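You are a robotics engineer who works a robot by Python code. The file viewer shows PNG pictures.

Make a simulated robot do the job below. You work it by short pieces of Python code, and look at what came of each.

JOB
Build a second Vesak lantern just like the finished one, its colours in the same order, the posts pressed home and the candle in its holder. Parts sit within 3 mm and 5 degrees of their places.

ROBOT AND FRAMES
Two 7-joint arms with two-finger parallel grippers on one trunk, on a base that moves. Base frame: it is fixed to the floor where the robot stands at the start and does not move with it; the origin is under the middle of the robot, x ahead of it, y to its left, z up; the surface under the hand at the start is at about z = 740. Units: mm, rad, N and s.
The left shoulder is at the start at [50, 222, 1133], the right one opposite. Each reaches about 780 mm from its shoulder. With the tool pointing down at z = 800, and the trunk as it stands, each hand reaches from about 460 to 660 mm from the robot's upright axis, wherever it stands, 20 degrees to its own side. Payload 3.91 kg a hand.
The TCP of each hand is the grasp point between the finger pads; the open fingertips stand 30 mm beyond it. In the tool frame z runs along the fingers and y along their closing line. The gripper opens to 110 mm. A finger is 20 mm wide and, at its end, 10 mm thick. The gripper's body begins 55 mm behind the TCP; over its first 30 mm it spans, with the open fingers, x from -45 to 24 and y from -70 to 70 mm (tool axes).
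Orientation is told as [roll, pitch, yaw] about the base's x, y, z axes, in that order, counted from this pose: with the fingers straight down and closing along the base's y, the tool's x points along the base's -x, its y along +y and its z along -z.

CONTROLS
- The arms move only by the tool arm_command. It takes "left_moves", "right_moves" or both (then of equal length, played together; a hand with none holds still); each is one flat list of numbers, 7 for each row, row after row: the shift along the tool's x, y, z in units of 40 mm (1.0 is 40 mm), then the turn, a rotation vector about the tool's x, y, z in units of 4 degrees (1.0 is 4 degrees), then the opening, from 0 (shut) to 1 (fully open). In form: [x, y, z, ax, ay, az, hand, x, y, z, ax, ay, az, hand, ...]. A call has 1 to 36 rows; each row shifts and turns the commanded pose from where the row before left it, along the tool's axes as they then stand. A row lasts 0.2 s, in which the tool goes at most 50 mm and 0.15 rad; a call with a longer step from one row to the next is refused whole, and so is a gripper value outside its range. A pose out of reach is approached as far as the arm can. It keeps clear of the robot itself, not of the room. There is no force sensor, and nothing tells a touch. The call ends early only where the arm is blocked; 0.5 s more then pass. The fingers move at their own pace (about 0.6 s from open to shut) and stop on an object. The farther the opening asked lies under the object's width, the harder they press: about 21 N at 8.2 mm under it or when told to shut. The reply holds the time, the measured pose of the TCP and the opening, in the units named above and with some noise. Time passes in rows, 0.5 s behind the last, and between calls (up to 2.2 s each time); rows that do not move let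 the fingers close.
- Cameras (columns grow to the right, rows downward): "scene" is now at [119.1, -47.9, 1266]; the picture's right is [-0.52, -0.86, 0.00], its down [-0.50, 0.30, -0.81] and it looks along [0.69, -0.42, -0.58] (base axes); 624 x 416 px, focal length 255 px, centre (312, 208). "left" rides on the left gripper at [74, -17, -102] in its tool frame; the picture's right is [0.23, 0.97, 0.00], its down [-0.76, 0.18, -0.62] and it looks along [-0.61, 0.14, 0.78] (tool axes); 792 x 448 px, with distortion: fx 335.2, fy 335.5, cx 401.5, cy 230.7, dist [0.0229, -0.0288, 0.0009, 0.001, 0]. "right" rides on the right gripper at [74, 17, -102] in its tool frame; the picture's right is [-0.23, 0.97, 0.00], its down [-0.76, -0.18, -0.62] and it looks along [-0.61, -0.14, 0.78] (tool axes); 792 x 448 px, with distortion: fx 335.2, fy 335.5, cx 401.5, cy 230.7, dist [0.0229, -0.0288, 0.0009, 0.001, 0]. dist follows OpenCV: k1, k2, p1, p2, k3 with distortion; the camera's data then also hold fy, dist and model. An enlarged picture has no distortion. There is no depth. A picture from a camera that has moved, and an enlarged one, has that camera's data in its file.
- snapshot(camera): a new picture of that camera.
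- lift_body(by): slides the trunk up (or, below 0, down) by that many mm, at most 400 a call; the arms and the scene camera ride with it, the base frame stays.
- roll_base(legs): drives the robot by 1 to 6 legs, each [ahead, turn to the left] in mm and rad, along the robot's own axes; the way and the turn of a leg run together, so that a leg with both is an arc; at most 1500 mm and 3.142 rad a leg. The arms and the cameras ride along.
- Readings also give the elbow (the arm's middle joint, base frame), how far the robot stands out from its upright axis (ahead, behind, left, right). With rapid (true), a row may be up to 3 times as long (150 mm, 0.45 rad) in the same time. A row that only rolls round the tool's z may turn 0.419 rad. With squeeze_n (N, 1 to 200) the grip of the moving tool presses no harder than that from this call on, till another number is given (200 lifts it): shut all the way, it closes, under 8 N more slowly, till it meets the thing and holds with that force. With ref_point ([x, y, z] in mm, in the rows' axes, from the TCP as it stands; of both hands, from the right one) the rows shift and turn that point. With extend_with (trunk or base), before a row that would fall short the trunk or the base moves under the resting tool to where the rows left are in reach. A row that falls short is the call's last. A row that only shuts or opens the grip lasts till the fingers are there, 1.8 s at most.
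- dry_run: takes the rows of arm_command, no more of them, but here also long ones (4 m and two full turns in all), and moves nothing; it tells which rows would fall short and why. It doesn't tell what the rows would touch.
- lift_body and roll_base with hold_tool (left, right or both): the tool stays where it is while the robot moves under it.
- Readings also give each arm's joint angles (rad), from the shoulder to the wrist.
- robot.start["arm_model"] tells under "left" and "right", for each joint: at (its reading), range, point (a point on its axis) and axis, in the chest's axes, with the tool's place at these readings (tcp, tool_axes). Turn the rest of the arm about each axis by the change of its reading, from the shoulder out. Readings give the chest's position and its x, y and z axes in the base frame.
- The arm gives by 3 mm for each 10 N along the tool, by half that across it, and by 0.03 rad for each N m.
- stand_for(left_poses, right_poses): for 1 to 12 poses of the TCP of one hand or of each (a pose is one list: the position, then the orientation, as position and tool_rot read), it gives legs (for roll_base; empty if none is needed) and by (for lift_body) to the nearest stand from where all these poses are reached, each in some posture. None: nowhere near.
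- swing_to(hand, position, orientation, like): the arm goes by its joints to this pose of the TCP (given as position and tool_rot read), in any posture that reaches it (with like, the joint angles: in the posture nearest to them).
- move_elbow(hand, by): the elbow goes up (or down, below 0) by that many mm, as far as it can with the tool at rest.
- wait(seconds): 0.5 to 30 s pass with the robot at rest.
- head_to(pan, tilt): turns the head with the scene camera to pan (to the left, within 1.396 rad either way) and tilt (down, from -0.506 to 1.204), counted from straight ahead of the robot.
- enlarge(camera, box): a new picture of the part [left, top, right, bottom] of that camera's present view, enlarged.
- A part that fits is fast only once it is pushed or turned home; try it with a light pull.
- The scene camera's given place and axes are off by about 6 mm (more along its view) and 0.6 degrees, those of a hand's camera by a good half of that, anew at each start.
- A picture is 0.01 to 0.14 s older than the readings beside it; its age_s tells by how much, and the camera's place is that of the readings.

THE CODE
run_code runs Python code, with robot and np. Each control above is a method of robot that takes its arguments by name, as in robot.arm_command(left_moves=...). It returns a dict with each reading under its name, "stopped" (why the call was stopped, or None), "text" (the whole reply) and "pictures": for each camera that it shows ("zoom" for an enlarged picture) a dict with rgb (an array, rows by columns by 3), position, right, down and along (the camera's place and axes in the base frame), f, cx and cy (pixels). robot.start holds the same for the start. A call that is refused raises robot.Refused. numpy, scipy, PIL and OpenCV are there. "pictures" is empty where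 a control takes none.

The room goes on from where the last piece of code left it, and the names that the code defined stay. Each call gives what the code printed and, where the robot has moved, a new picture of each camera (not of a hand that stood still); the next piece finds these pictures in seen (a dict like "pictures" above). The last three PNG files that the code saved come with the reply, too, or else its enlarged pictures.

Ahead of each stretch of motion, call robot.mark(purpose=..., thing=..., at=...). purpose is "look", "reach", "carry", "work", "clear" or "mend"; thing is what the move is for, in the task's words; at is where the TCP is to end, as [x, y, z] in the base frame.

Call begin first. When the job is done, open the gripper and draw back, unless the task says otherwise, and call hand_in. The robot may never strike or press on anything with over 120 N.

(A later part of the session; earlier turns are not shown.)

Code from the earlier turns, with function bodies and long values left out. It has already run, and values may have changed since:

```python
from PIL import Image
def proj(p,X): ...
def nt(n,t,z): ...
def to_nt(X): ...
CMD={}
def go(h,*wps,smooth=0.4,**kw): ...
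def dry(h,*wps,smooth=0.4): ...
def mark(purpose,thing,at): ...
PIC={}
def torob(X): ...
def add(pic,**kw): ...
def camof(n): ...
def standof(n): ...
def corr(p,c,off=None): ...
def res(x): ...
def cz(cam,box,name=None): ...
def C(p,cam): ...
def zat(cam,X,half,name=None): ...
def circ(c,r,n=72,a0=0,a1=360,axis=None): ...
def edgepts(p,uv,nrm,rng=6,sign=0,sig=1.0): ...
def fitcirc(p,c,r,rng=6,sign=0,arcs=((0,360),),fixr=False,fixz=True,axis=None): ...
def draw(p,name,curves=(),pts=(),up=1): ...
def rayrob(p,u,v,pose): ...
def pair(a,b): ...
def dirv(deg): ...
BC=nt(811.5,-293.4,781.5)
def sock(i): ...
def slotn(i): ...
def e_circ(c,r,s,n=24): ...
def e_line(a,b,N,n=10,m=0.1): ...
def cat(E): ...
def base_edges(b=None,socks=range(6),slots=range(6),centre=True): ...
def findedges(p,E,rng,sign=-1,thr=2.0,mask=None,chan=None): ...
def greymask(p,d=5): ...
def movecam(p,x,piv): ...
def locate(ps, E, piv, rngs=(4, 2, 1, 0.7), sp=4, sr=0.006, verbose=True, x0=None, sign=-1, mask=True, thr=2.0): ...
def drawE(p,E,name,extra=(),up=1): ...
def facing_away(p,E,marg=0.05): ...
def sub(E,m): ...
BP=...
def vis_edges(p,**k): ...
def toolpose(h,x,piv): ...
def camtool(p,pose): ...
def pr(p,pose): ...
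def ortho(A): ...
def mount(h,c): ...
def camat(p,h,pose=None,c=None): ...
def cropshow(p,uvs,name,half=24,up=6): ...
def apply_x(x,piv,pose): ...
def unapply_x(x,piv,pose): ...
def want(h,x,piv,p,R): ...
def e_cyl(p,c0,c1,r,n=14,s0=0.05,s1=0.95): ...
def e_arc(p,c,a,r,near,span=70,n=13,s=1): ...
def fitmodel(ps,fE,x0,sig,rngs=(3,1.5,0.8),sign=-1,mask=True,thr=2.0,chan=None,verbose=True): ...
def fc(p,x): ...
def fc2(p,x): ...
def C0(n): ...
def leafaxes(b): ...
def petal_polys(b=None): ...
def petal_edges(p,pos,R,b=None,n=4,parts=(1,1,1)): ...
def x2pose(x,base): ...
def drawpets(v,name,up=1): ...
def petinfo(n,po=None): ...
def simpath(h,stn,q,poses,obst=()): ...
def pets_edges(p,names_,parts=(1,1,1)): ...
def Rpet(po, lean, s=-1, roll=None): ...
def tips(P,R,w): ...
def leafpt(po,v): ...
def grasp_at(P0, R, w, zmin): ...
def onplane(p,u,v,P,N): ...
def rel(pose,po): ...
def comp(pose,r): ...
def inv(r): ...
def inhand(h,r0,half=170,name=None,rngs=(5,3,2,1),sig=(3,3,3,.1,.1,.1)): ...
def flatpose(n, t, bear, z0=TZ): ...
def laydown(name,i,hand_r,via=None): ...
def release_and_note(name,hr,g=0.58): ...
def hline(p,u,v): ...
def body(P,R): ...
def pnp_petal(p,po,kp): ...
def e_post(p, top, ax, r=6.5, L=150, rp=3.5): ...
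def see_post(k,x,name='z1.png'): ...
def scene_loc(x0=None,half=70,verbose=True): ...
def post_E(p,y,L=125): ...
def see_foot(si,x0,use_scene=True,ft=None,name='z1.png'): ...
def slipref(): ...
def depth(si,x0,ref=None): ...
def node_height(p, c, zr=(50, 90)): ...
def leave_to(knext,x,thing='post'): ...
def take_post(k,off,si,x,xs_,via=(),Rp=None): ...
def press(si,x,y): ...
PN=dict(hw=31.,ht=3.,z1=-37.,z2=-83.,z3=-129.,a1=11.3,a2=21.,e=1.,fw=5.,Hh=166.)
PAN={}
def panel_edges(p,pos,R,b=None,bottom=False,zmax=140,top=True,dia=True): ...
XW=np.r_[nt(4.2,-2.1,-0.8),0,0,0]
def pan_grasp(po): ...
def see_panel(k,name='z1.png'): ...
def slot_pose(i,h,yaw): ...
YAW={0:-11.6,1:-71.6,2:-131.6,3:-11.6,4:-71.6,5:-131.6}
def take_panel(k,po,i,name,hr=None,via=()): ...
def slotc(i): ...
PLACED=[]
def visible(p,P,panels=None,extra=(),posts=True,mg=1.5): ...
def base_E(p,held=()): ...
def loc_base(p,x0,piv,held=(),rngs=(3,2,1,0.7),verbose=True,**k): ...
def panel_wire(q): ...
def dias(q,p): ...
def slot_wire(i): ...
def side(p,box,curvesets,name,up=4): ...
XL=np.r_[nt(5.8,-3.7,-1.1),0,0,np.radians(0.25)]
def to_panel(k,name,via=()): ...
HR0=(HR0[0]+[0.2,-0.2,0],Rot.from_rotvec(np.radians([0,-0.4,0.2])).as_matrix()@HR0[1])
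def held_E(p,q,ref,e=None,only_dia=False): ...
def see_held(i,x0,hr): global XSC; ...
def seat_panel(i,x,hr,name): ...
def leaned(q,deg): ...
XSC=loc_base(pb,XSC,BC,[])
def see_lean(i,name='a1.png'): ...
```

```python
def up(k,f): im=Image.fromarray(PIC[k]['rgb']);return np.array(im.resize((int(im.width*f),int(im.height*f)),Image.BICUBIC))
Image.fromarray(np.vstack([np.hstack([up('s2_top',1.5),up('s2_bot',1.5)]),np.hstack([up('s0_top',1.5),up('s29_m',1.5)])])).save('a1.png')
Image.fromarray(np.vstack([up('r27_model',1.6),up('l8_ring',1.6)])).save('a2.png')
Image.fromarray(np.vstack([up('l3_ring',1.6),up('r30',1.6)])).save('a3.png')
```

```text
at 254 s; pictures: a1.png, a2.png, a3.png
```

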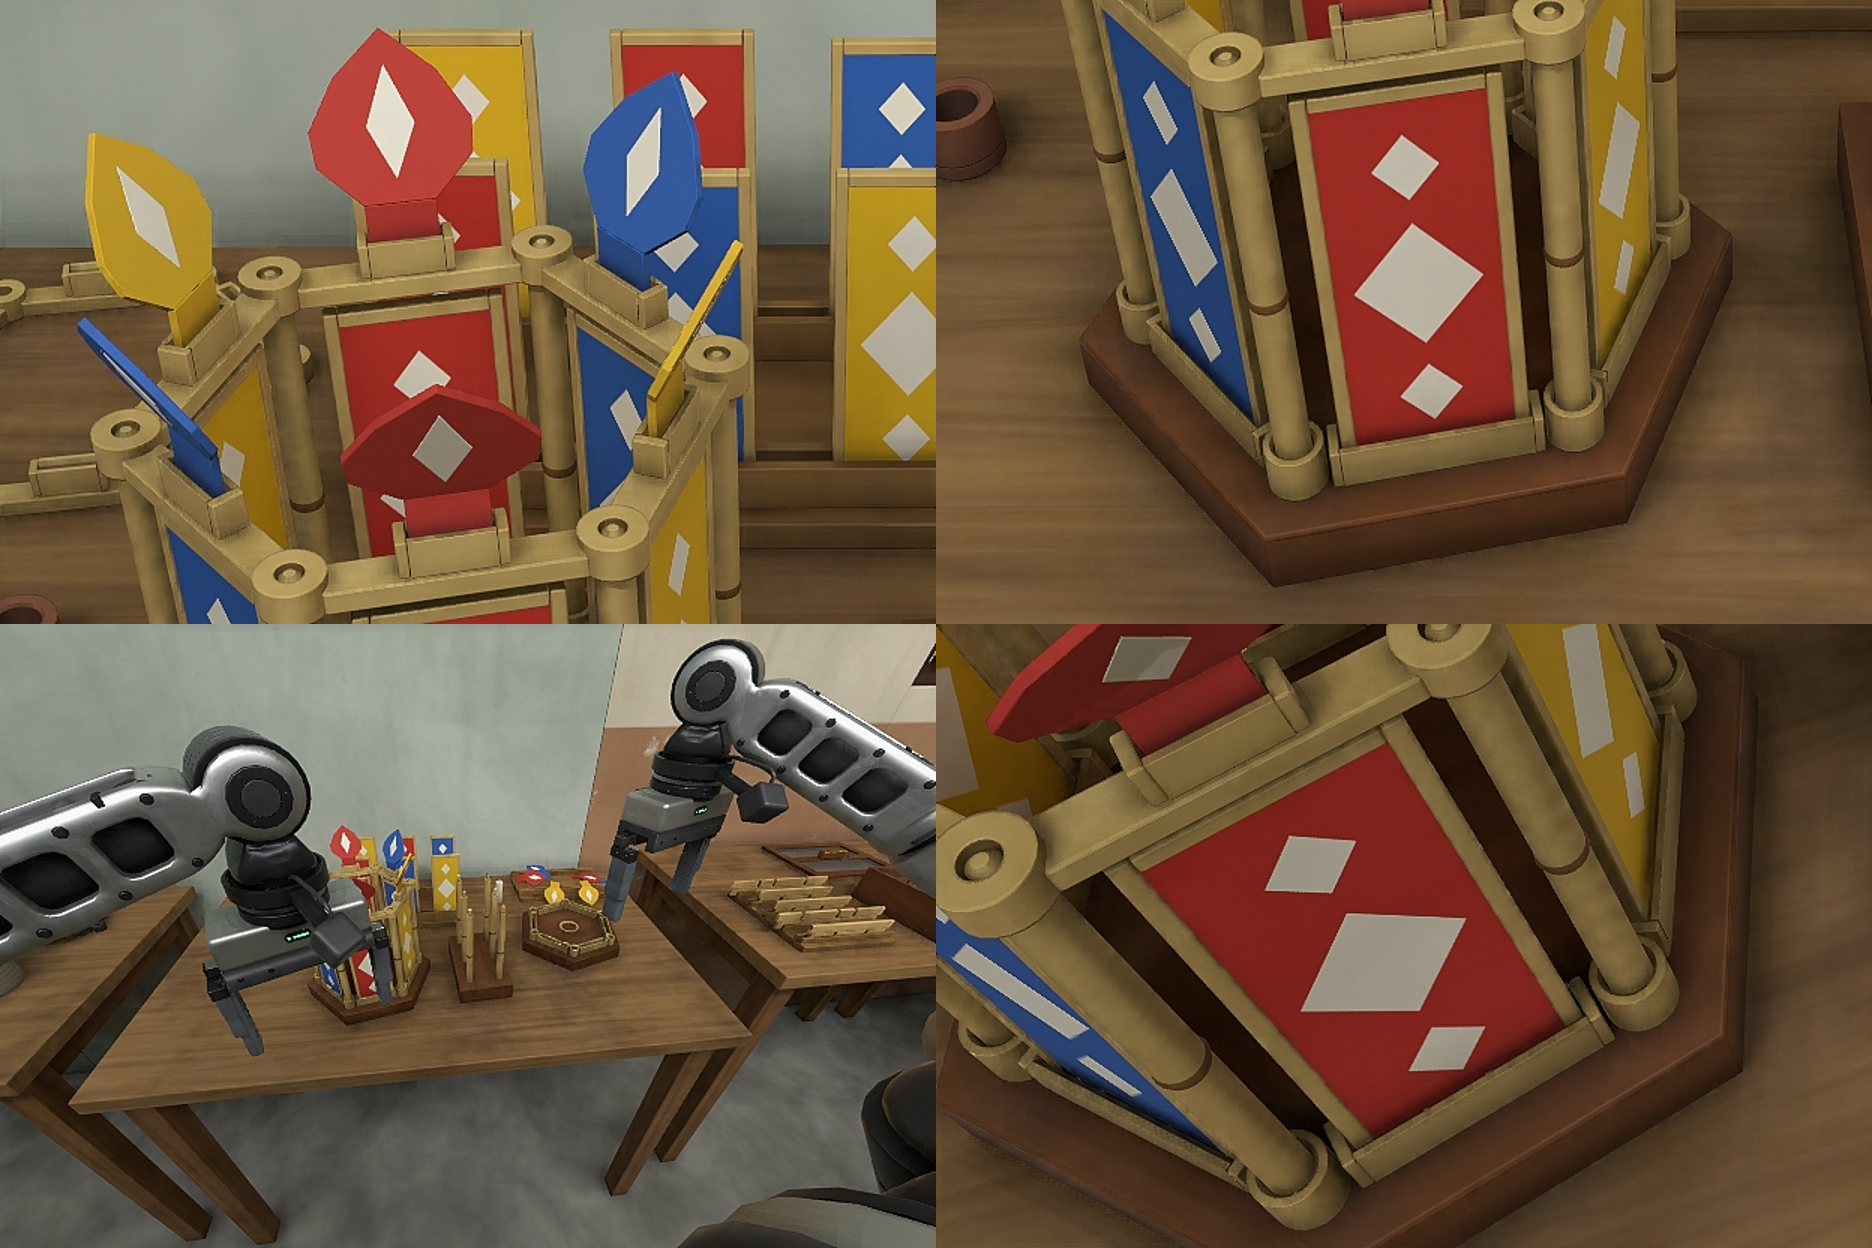

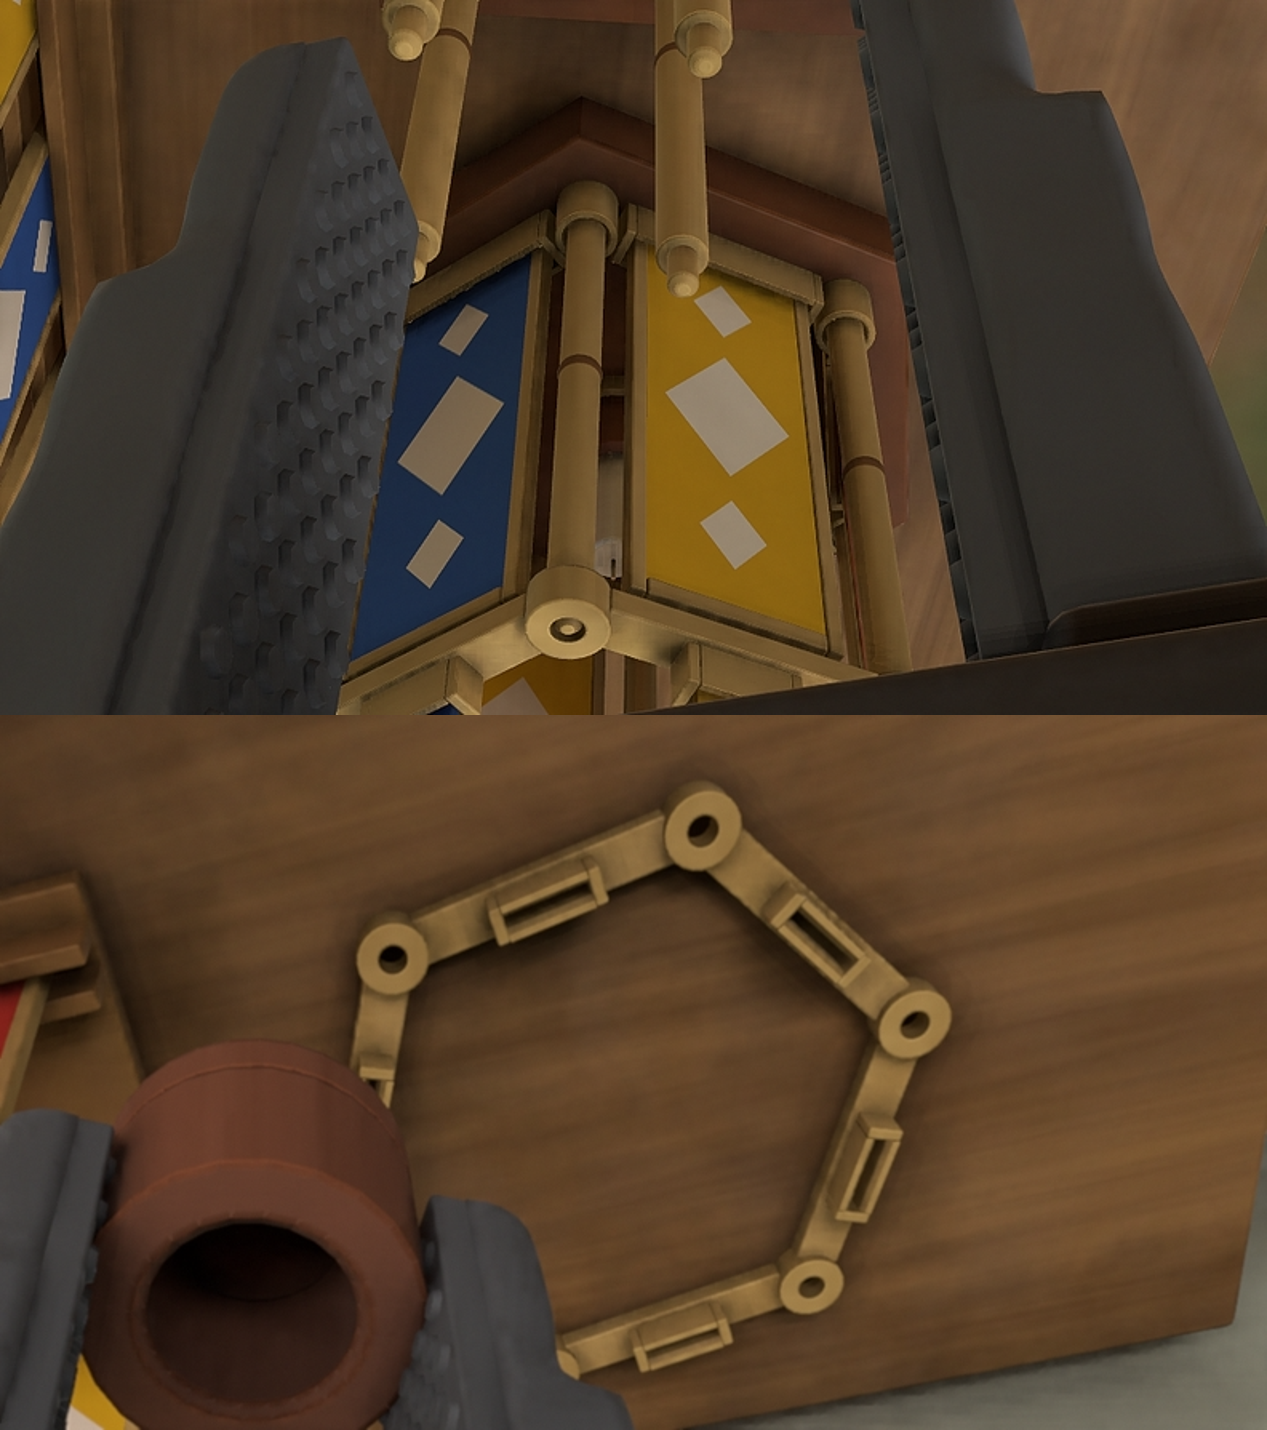

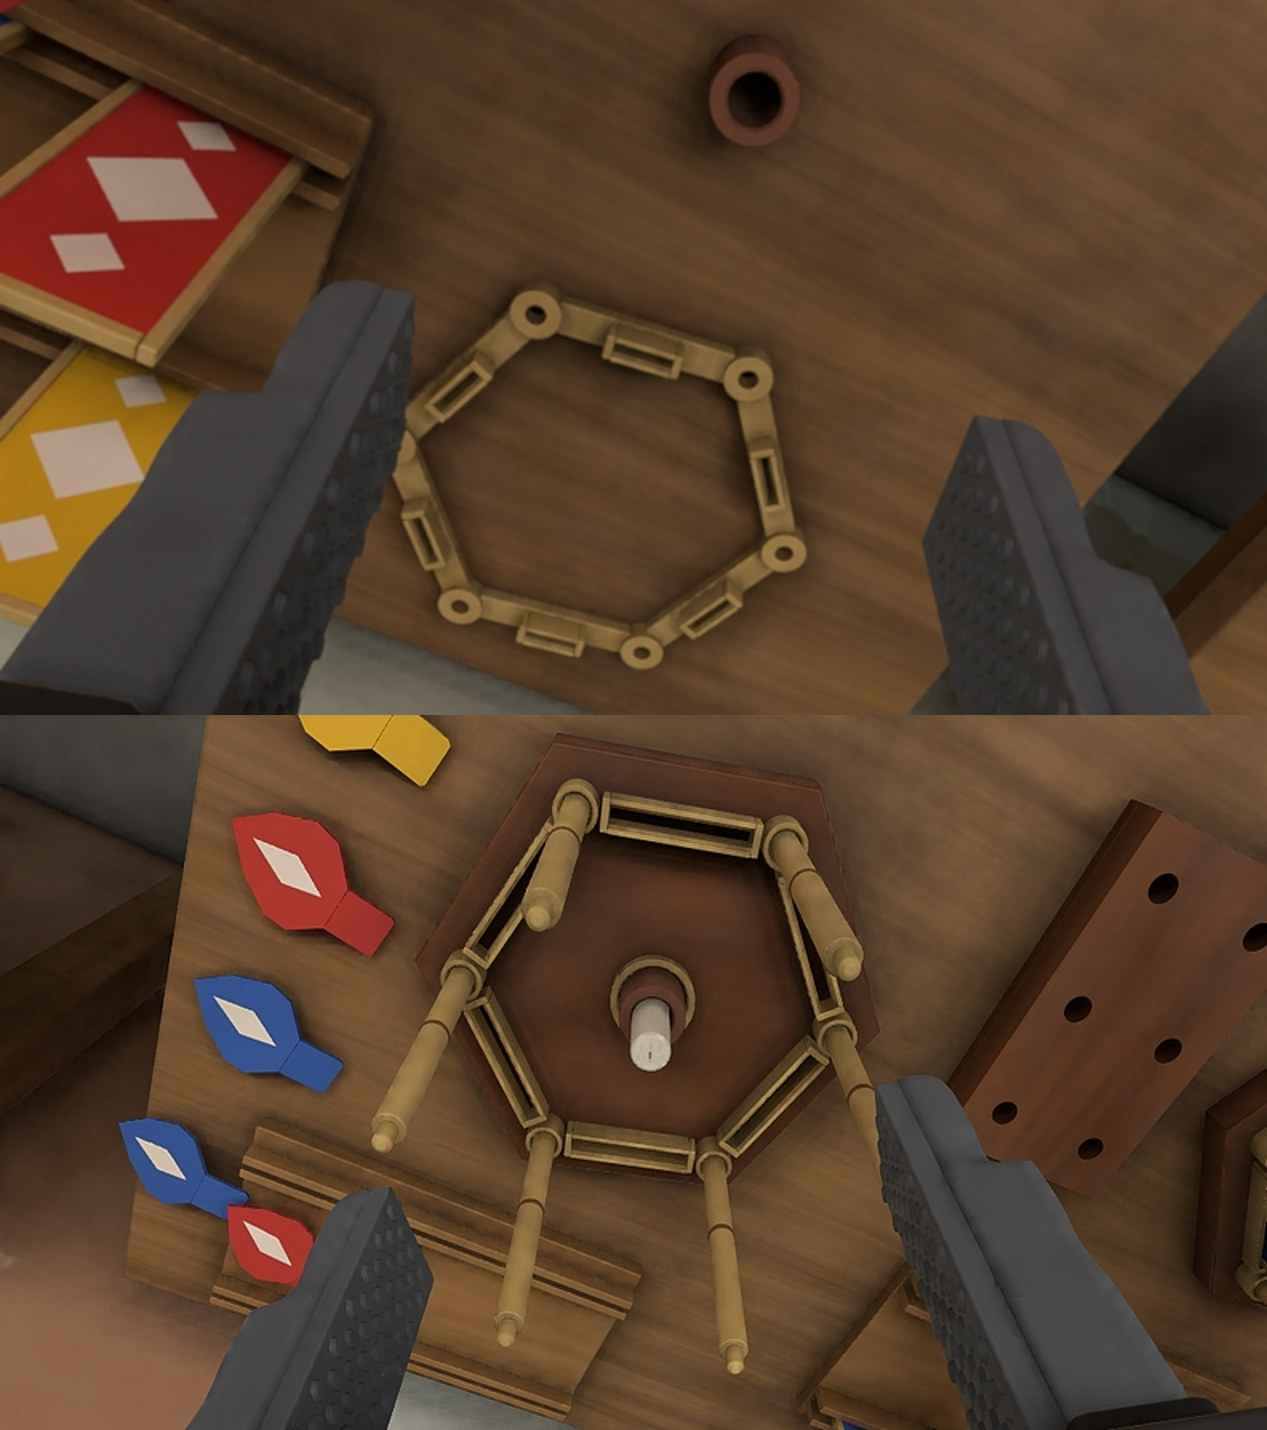

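```python
mark('mend','blue panel',CMD['left'][0])
go('left',dict(g=8/110,T=0.6),smooth=0)
see_lean(2)
```

```text
left t 255.5 ntz [ 865.9 -341.8  925.9] err(ntz) [-0.8  1.2  0.9] rot err deg [0.01, -0.08, -0.25] w 7.3 elbow [ 719.8  -97.1 1136.2] chest z 1233.5 q [1.037, 0.843, -0.819, 0.73, 1.098, -1.529, -1.213] stopped None
locate n 176 inl 146 med 0.091 shift [5.8, -2.44, -0.01] rot [0.23, -0.1, -0.07]
at 256 s; pictures: scene, left, a1.png
```

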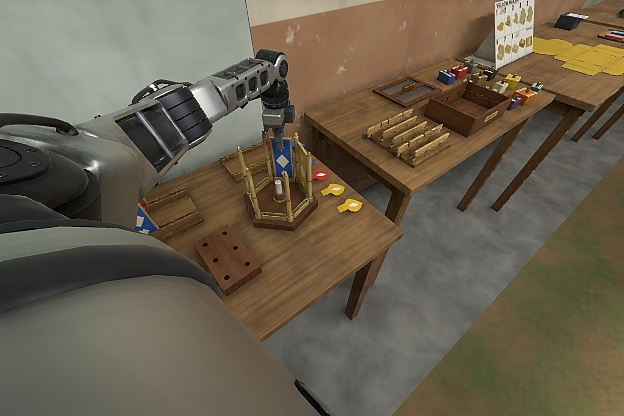

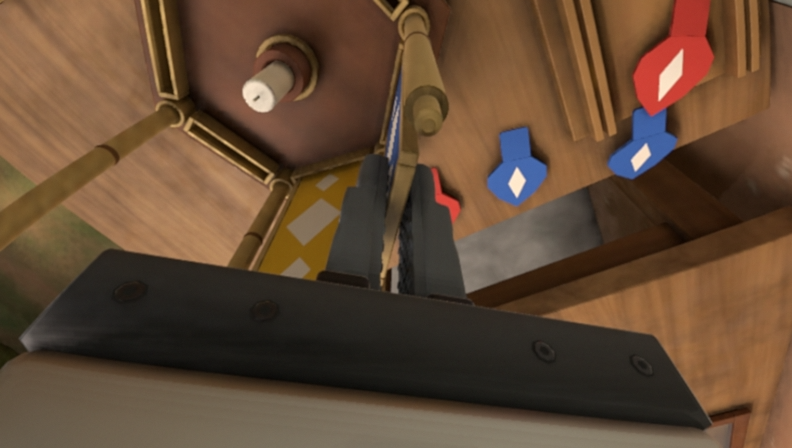

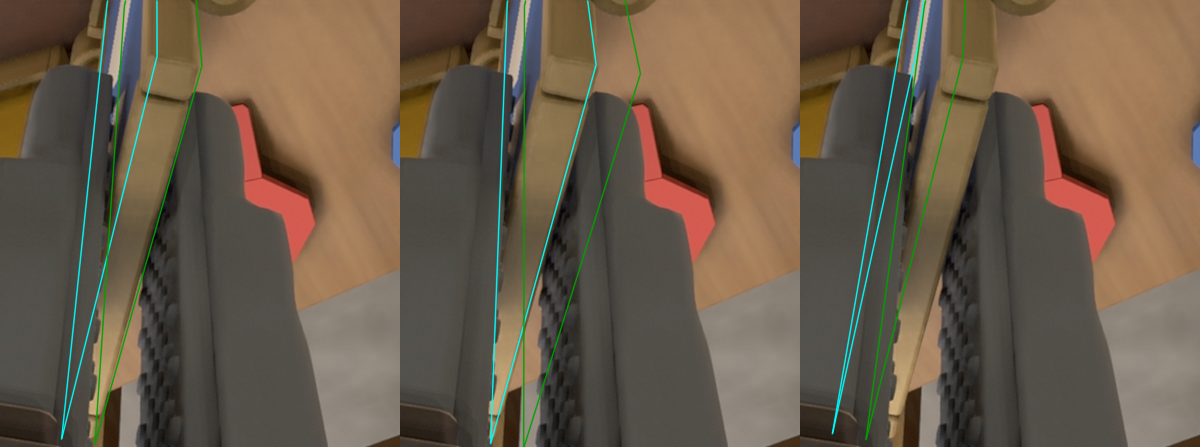

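```python
def to_panel(k,name,via=(),zt=1012,up=100):
    p0=CMD['left'][0];Pc,Rc=unapply_x(XW,BC,pan_grasp(PAN[k]))
    w=[dict(g=0.2,T=0.3),dict(p=np.r_[p0[:2],1010],v=160)]+[dict(p=nt(*v)) for v in via]+[dict(p=np.r_[(Pc-Rc[:,2]*100)[:2],zt],R=Rc,g=0.22),dict(p=Pc-Rc[:,2]*50,v=140)]
    d=dry('left',*w,dict(p=Pc))
    if 'every row' in d['text']:
        mark('reach',name,Pc)
        go('left',*w);return see_panel(k,'z3.png')
    else: print(d['text'])
po=to_panel('BR','red panel')
def scene_panels(name='a1.png',idx=(2,3)):
    global XSC
    pb=C(zat('scene',BC+[0,0,40],75),'scene');XSC=loc_base(pb,XSC,BC,[])
    ps=movecam(C(zat('scene',BC+[0,0,100],62),'scene'),XSC,BC)
    Hh,W=ps['rgb'].shape[:2]
    side(ps,[100,0,W-100,Hh],[[w for i in idx for w in panel_wire(slot_pose(i,-16,YAW[i]))[:1]]],name,3)
scene_panels()
```

```text
dry 21 every row is in reach
left t 259.9 ntz [1010.    78.2  963.7] err(ntz) [1.4 1.2 1.4] rot err deg [0.16, 0.17, -0.16] w 23.1 elbow [ 749.6  126.4 1259.4] chest z 1231.1 q [0.723, 1.751, -1.492, 0.808, 2.246, -1.183, -1.3] stopped None
fit n 24 inl 19 med 0.124
panel offset [-0.5  3.7 -1. ] [-0.02, 0.47, -0.23]
locate n 294 inl 236 med 0.108 shift [5.39, -1.66, -1.59] rot [-0.0, 0.08, 0.34]
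at 260 s; pictures: scene, left, z3.png, a1.png
```

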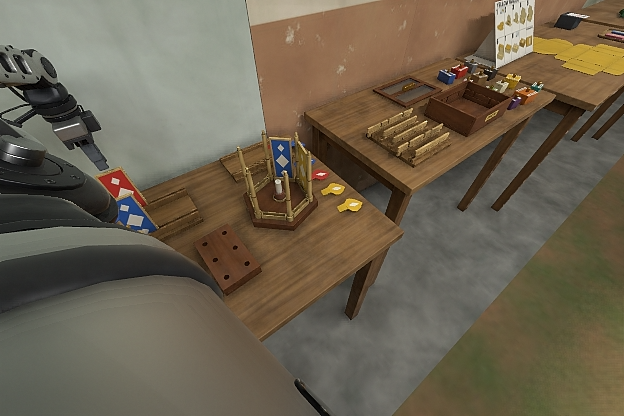

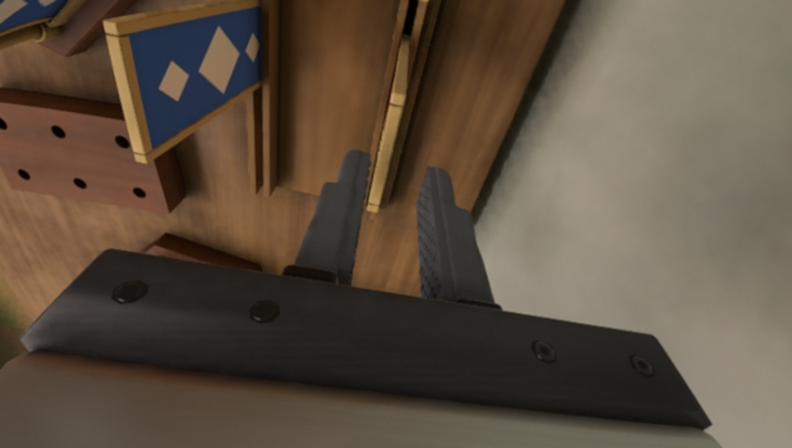

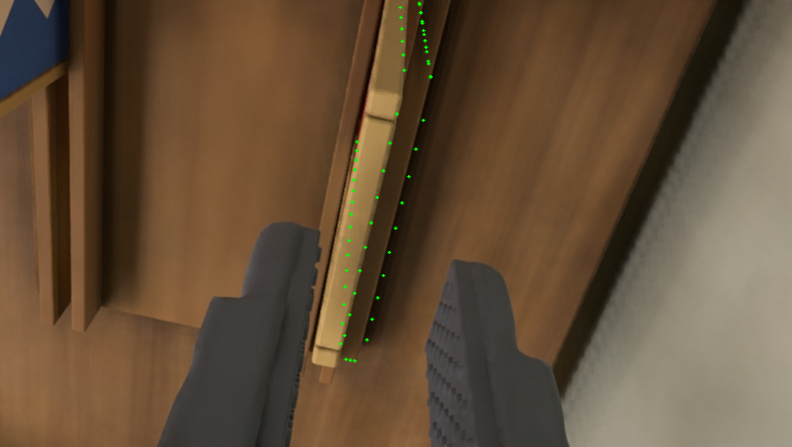

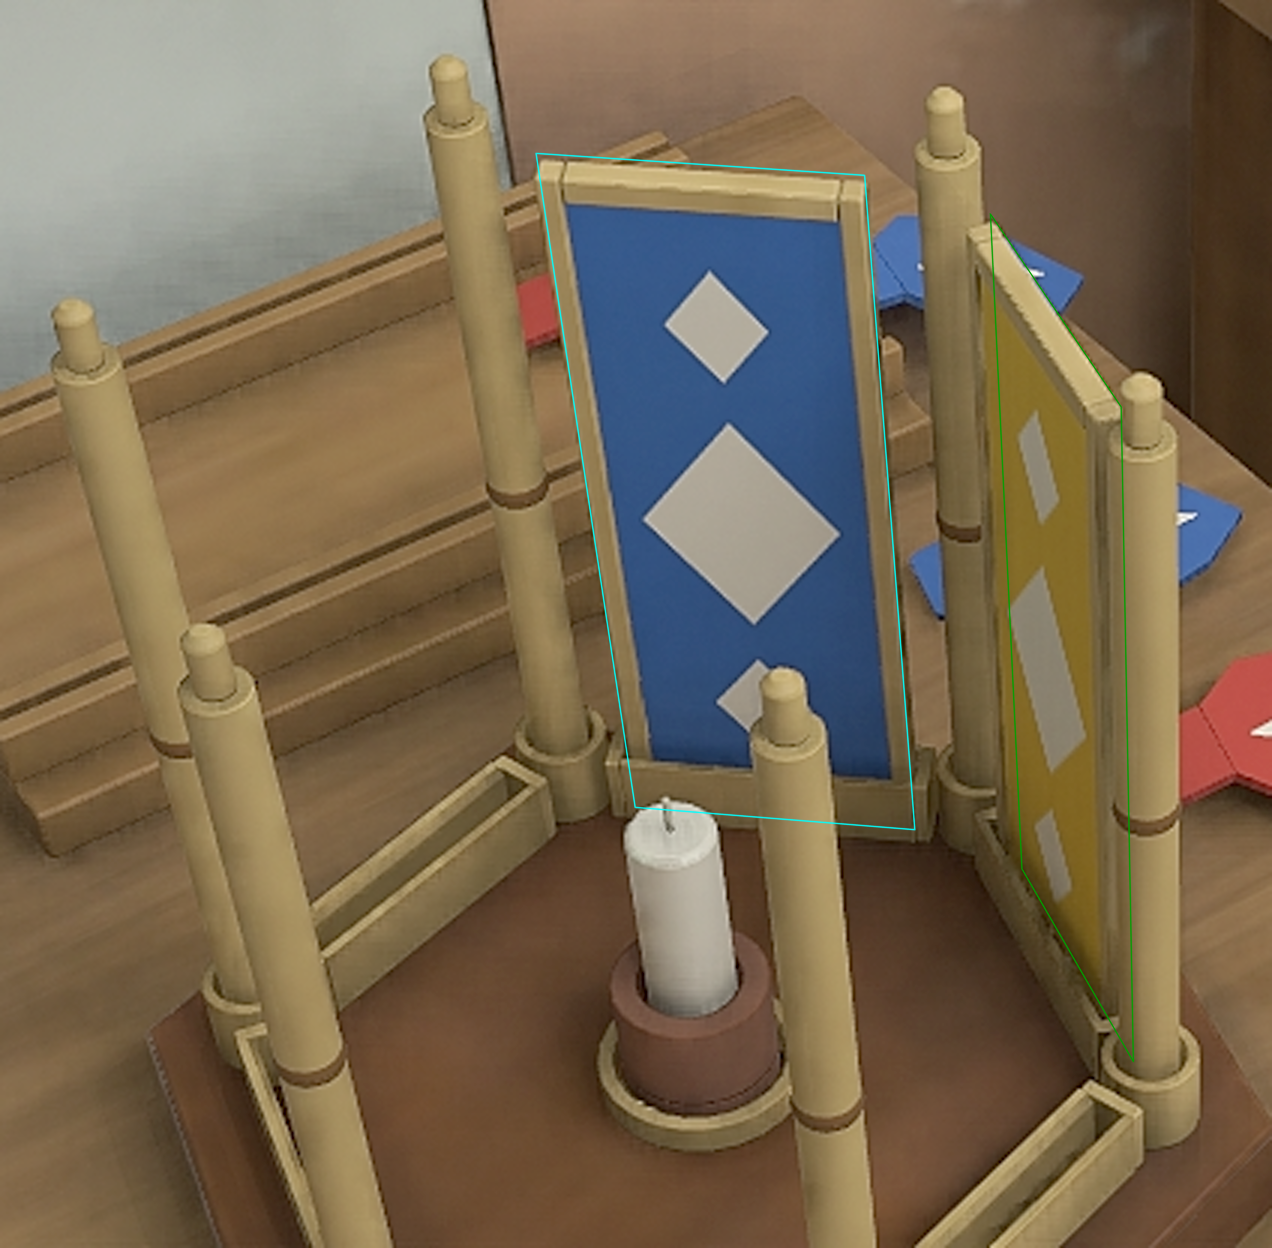

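```python
def see_panel(k,name='z1.png'):
    pz=zat('left',PAN[k][0]-[0,0,10],170);p=camat(pz,'left',apply_x(XW,BC,CMD['left']))
    g=p['rgb'].astype(np.float32).mean(2)
    from scipy.ndimage import map_coordinates
    # coarse search: bright top face
    best=None
    def topscore(q):
        ex,ey,ez=q[1].T;xs=np.linspace(-26,26,14)
        def val(y,xs=xs):
            uv=proj(p,q[0]+xs[:,None]*ex+y*ey);return map_coordinates(g,[uv[:,1],uv[:,0]],order=1,mode='nearest').mean()
        return (val(-1.6)+val(1.6))/2-(val(-3.6)+val(3.6))/2
    for d in np.arange(-4,4.01,0.1):
        q=leaned(PAN[k],d);s=topscore(q)
        if best is None or s>best[0]:best=(s,d,q)
    po=best[2];print('lean change',round(best[1],1),'score',round(best[0],1))
    def fE(p,x):
        q=x2pose(x,po);ex,ey,ez=q[1].T;hw=PN['hw']
        E=[e_line(q[0]-hw*ex+s*2.5*ey,q[0]+hw*ex+s*2.5*ey,s*ey,14,0.08) for s in(1,-1)]
        E+=[e_line(q[0]-hw*ex-2.5*ey,q[0]-hw*ex+2.5*ey,-ex,5,0.25)]
        E+=[e_line(q[0]+hw*ex+s*2.5*ey-3*ez,q[0]+hw*ex+s*2.5*ey-145*ez,s*ey,14,0.02) for s in(1,-1)]
        E=cat(E);return E
    x=fitmodel(p,fE,np.zeros(6),[3,3,1,.005,.005,.01],(2,1.5,1,0.6),sign=-1,thr=3,chan=[.33,.33,.33],mask=False)
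    drawE(p,fE(p,x),name);q=x2pose(x,po)
    print('panel top moved',to_nt(q[0]-PAN[k][0]),'up axis',np.round(np.degrees(to_nt(q[1][:,2]))[:2],2).tolist(),'was',np.round(np.degrees(to_nt(PAN[k][1][:,2]))[:2],2).tolist())
    PAN0[k]=PAN[k];PANM[k]=po
    return q
PAN0={};PANM={}
po=see_panel('BR','z3.png')
```

```text
lean change -2.1 score 87.7
fit n 28 inl 22 med 0.113
panel top moved [-6.1  1.5  0.4] up axis [-0.8, -0.1] was [1.38, -0.02]
at 260 s; pictures: z3.png
```

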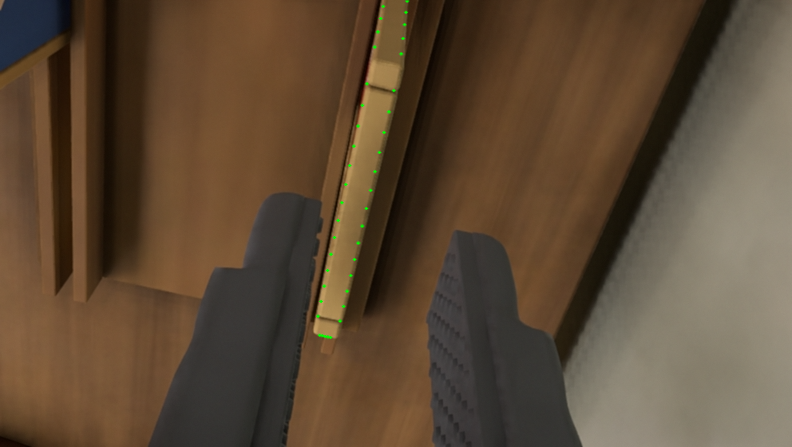

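```python
PAN['BR']=PANM['BR']
take_panel('BR',po,1,'red panel')
x,hr,b=see_held(1,XL,HR0)
```

```text
left t 261.4 ntz [1001.7   79.9  913.5] err(ntz) [0.2 1.3 0.8] rot err deg [0.1, 0.07, 0.01] w 23.1 elbow [ 754.1  120.7 1245.4] chest z 1231.1 q [0.71, 1.709, -1.649, 0.859, 2.36, -0.993, -1.311] stopped None
left t 261.9 ntz [1001.7   79.9  913.7] err(ntz) [0.2 1.3 1. ] rot err deg [0.1, 0.07, 0.01] w 5.3 elbow [ 754.1  120.7 1245.4] chest z 1231.1 q [0.71, 1.709, -1.649, 0.859, 2.36, -0.993, -1.312] stopped None
dry 24 every row is in reach
left t 267.0 ntz [ 882.4 -264.7  948.9] err(ntz) [0.4 0.2 1. ] rot err deg [0.2, 0.13, -0.43] w 5.3 elbow [ 749.3  -58.  1285.1] chest z 1231.0 q [-1.126, 2.138, 0.335, 1.094, 2.272, -1.004, -0.209] stopped None
locate n 170 inl 142 med 0.118 shift [5.18, -2.06, 0.18] rot [0.28, 0.11, -0.08]
locate n 277 inl 226 med 0.121 shift [5.27, -1.76, -1.53] rot [0.0, 0.05, 0.34]
fit n 103 inl 103 med 0.02
e 1.96 foot in slot axes (along, across, up) [-0.14, -0.14, 7.48] turn deg [-0.08, -0.37, -0.21] | in-hand change [-1.63, 0.09, -0.79] [-0.1, -0.07, 0.12]
at 267 s; pictures: scene, left, z1.png
```

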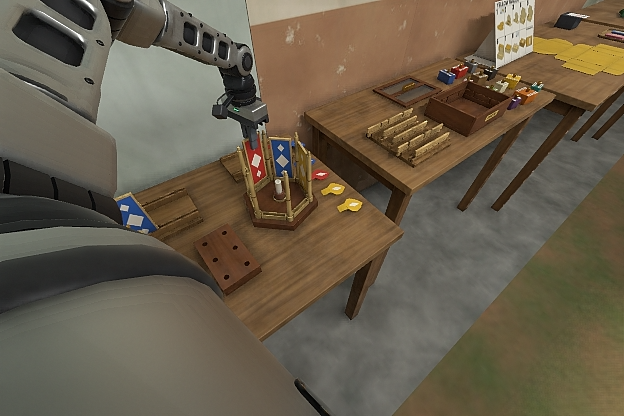

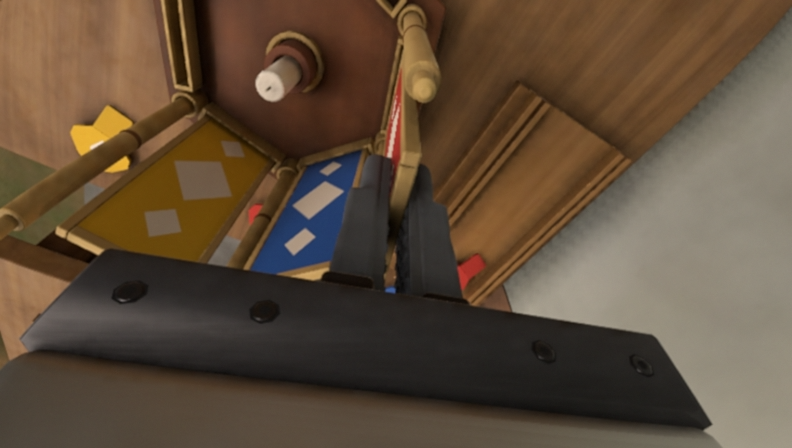

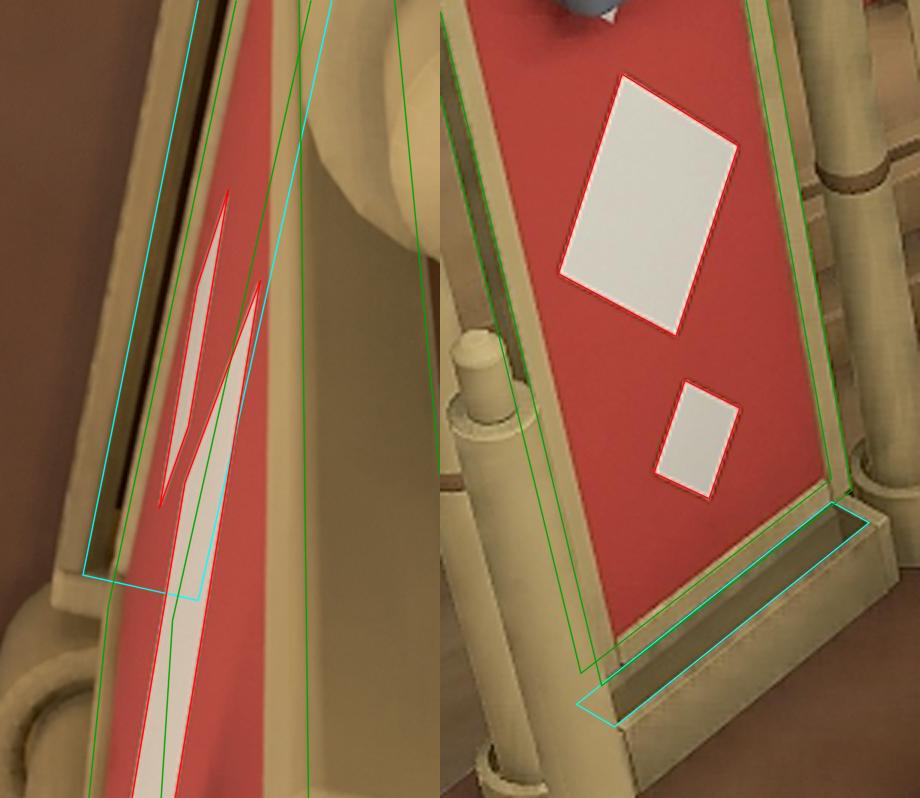

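```python
def seat_panel(i,x,hr,name):
    def tgt(h): return unapply_x(x,BC,comp(slot_pose(i,h,YAW[i]),inv(hr)))
    P1,R1=tgt(2.5);P2,_=tgt(-3);P3,_=tgt(-17.0)
    mark('carry',name,P3)
    go('left',dict(p=P1,R=R1,v=20),dict(p=P2,v=20),dict(p=P3,v=32),smooth=0.2)
    x3,hr3,b=see_held(i,x+np.array([0,0,1,0,0,0]),hr)
    if b[2]>-15 or abs(b[0])>1.5 or abs(b[1])>1.5: print('NOT SEATED');return False
    p0=CMD['left'][0]
    mark('clear',name,p0+[0,0,70])
    go('left',dict(g=8.7/110,T=0.1),smooth=0)
    see_lean(i)
    PLACED.append(slot_pose(i,-16,YAW[i]));return True
seat_panel(1,x,hr,'red panel')
```

```text
left t 268.7 ntz [ 881.7 -261.7  923.6] err(ntz) [0.  2.2 0.2] rot err deg [-0.07, -0.05, -0.18] w 5.3 elbow [ 736.2  -80.7 1287.5] chest z 1228.3 q [-1.152, 2.225, 0.164, 1.086, 2.494, -0.881, -0.298] stopped None
locate n 163 inl 142 med 0.082 shift [4.9, -2.45, 0.96] rot [-0.0, 0.12, 0.18]
locate n 277 inl 223 med 0.108 shift [5.44, -1.5, -1.88] rot [-0.01, 0.07, 0.35]
fit n 104 inl 104 med 0.024
e 1.95 foot in slot axes (along, across, up) [0.02, 0.11, -16.29] turn deg [-0.02, 0.3, 0.3] | in-hand change [0.15, 0.01, 0.08] [-0.12, 0.04, 0.03]
left t 269.3 ntz [ 879.9 -262.4  923.8] err(ntz) [-1.9  1.4  0.4] rot err deg [-0.02, -0.03, -0.18] w 8.8 elbow [ 737.8  -80.5 1286.3] chest z 1228.1 q [-1.155, 2.227, 0.166, 1.086, 2.492, -0.881, -0.297] stopped None
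locate n 164 inl 144 med 0.097 shift [4.89, -2.4, -0.33] rot [0.14, 0.1, 0.18]
at 269 s; pictures: scene, left, z1.png, a1.png
```

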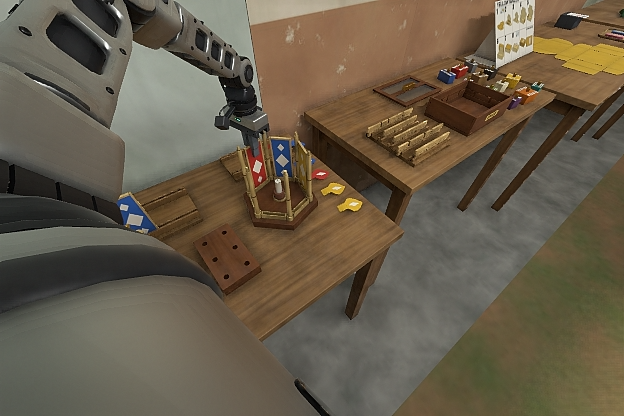

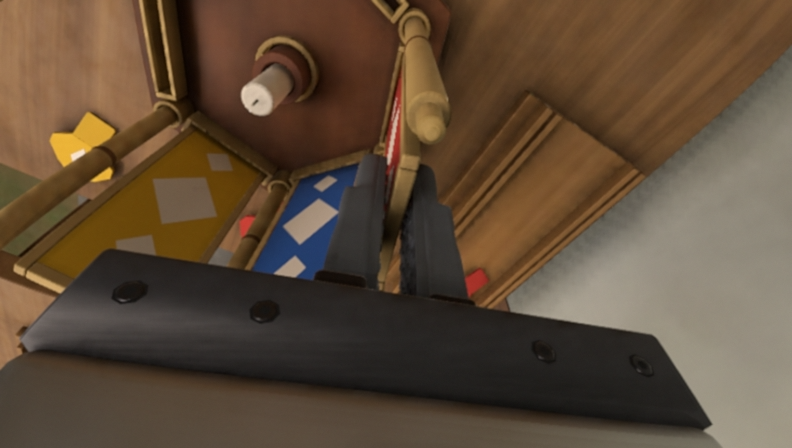

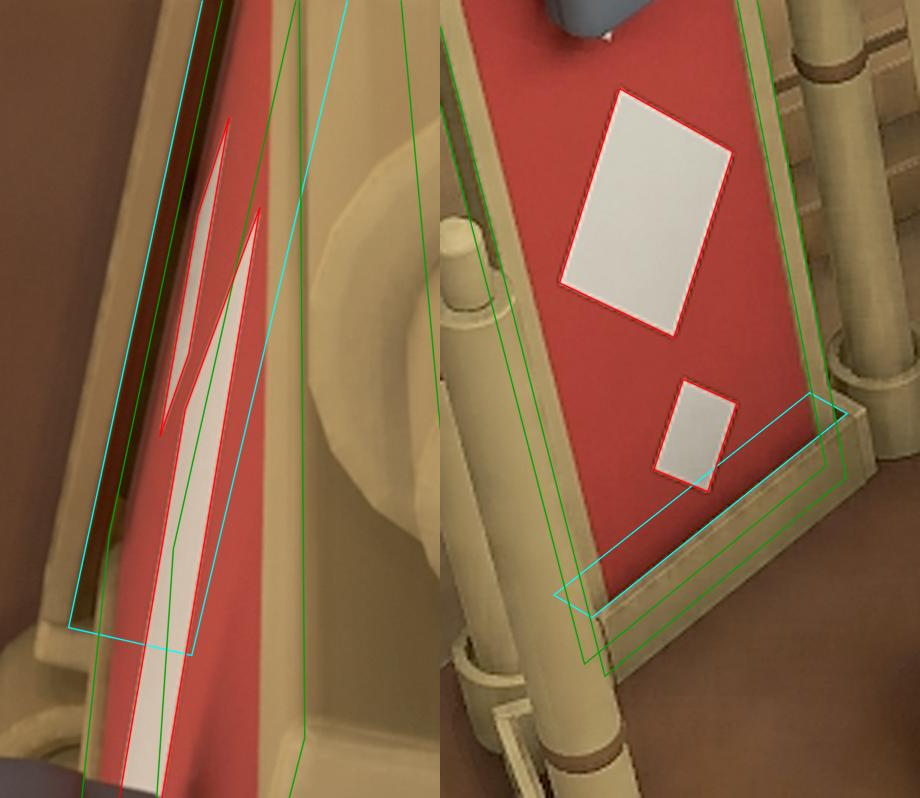

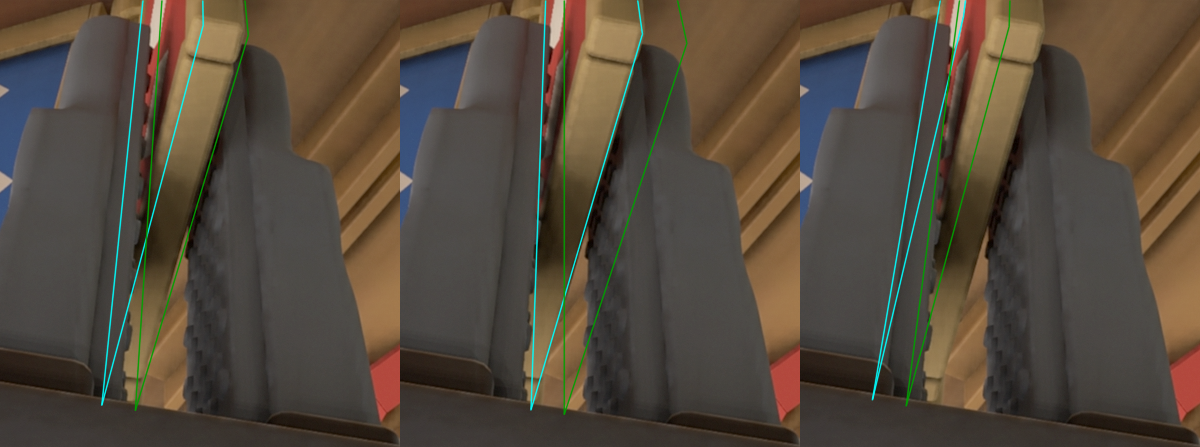

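```python
po=to_panel('BY','yellow panel')
```

```text
dry 21 every row is in reach
left t 273.7 ntz [1007.9  173.4  963.8] err(ntz) [1.1 1.5 1.4] rot err deg [-0.12, 0.07, -0.45] w 23.5 elbow [ 744.1  145.8 1253.3] chest z 1228.5 q [0.915, 1.794, -1.915, 0.654, 2.501, -1.189, -1.602] stopped None
lean change -2.1 score 82.0
fit n 38 inl 30 med 0.168
panel top moved [-6.5  2.4  0.6] up axis [-0.76, -0.27] was [1.43, -0.2]
at 274 s; pictures: scene, left, z3.png
```

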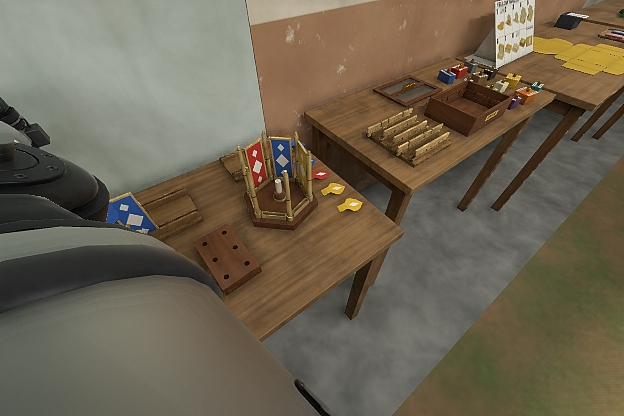

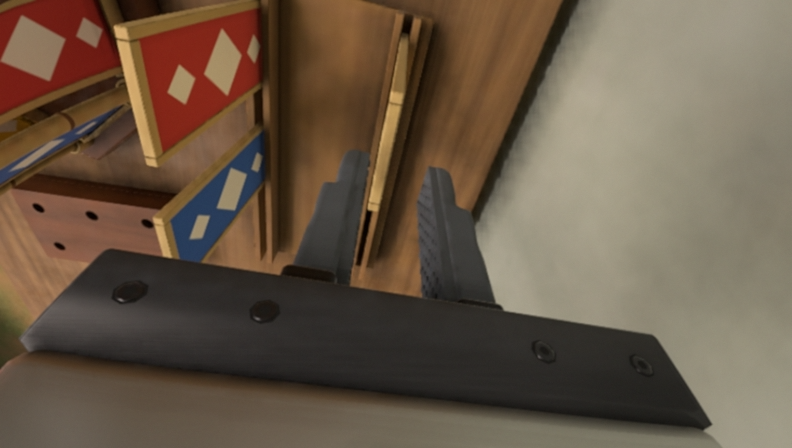

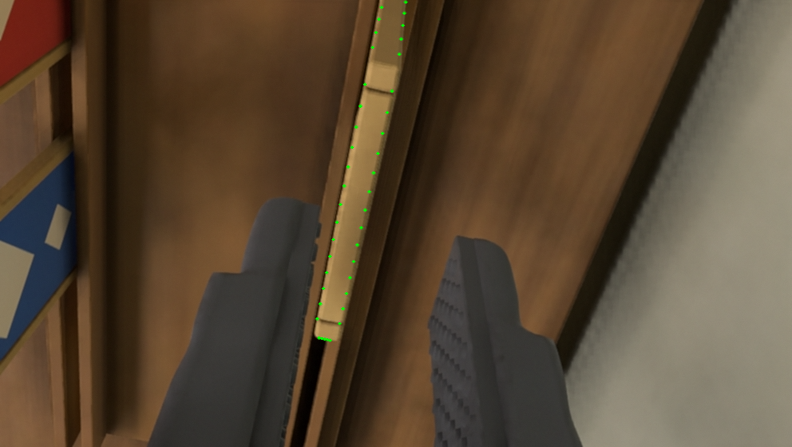

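```python
PAN['BY']=PANM['BY']
HR1=(HR0[0]+np.array([-1.3,0,0.6]),HR0[1])
print(hr)
take_panel('BY',po,0,'yellow panel',hr=hr)
x,hr,b=see_held(0,XL,hr)
```

```text
(array([-1.4, -0.3, -5.2]), array([[ 1.,  0.,  0.],
       [ 0., -1., -0.],
       [ 0.,  0., -1.]]))
left t 275.2 ntz [999.6 175.7 913.8] err(ntz) [0.3 1.2 0.7] rot err deg [0.1, -0.03, -0.35] w 23.5 elbow [ 746.1  144.2 1239. ] chest z 1228.5 q [1.004, 1.756, -2.169, 0.719, 2.649, -1.004, -1.639] stopped None
left t 275.7 ntz [999.6 175.5 913.7] err(ntz) [0.3 0.9 0.6] rot err deg [0.1, -0.03, -0.47] w 5.5 elbow [ 746.1  144.2 1239. ] chest z 1228.5 q [1.004, 1.756, -2.169, 0.719, 2.649, -1.004, -1.639] stopped None
dry 25 every row is in reach
left t 281.2 ntz [ 819.2 -210.2  950.2] err(ntz) [-1.6  0.6  1.5] rot err deg [0.08, 0.18, -0.43] w 5.3 elbow [ 739.7   -9.9 1330.5] chest z 1230.2 q [-0.689, 2.105, -0.093, 1.585, 2.15, -0.798, 1.054] stopped None
locate n 170 inl 147 med 0.114 shift [3.09, -3.22, 0.54] rot [-0.04, 0.23, -0.01]
locate n 279 inl 215 med 0.123 shift [5.43, -1.77, -1.74] rot [0.01, 0.04, 0.33]
fit n 46 inl 46 med 0.016
e 1.97 foot in slot axes (along, across, up) [0.99, 0.06, 9.01] turn deg [0.06, -0.06, -0.22] | in-hand change [-0.92, 0.1, 0.48] [-0.03, 0.16, 0.04]
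at 281 s; pictures: scene, left, z1.png
```

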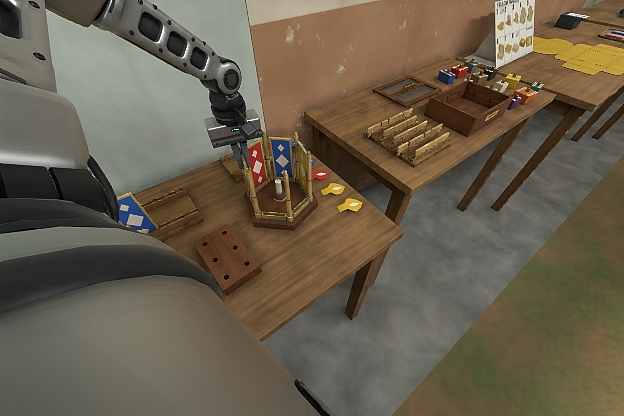

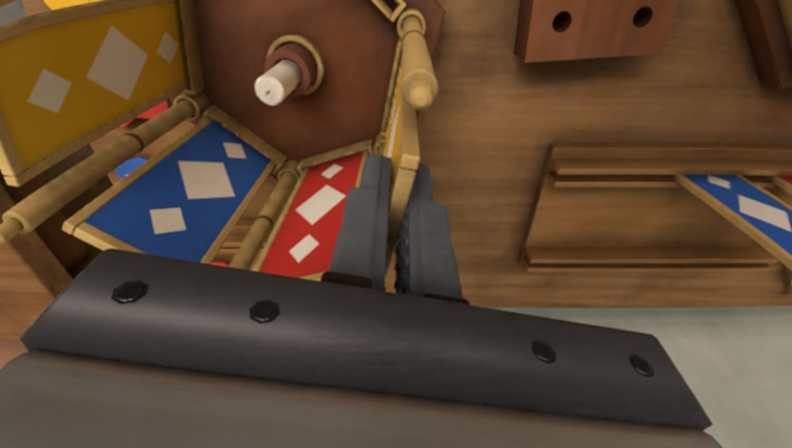

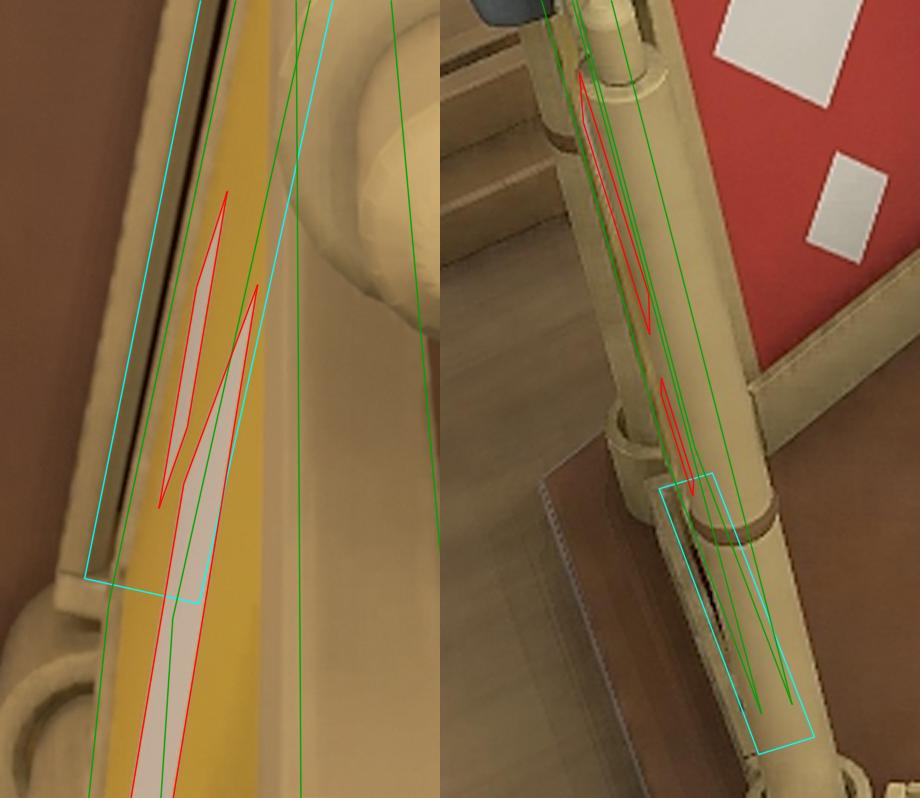

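```python
seat_panel(0,x,hr,'yellow panel')
```

```text
left t 282.9 ntz [ 820.4 -209.7  925.6] err(ntz) [-1.3  1.3  2.9] rot err deg [0.1, 0.0, -0.31] w 5.3 elbow [ 747.1  -22.5 1320.4] chest z 1230.4 q [-0.803, 2.098, -0.035, 1.553, 2.142, -0.75, 1.065] stopped None
locate n 154 inl 128 med 0.109 shift [3.19, -2.6, 2.06] rot [0.1, 0.15, 0.13]
locate n 276 inl 216 med 0.133 shift [5.43, -1.98, -1.83] rot [0.02, 0.04, 0.33]
fit n 45 inl 45 med 0.022
e 1.96 foot in slot axes (along, across, up) [0.22, -0.2, -15.04] turn deg [0.0, 0.05, 0.1] | in-hand change [-0.0, 0.04, 0.23] [0.15, 0.0, -0.05]
left t 283.6 ntz [ 822.  -210.2  923. ] err(ntz) [0.4 0.9 0.3] rot err deg [0.1, 0.0, -0.31] w 8.7 elbow [ 746.1  -18.1 1321. ] chest z 1230.2 q [-0.806, 2.096, -0.035, 1.553, 2.14, -0.745, 1.066] stopped None
locate n 157 inl 130 med 0.102 shift [3.94, -1.96, -0.12] rot [0.05, 0.15, 0.16]
at 284 s; pictures: scene, left, z1.png, a1.png
```

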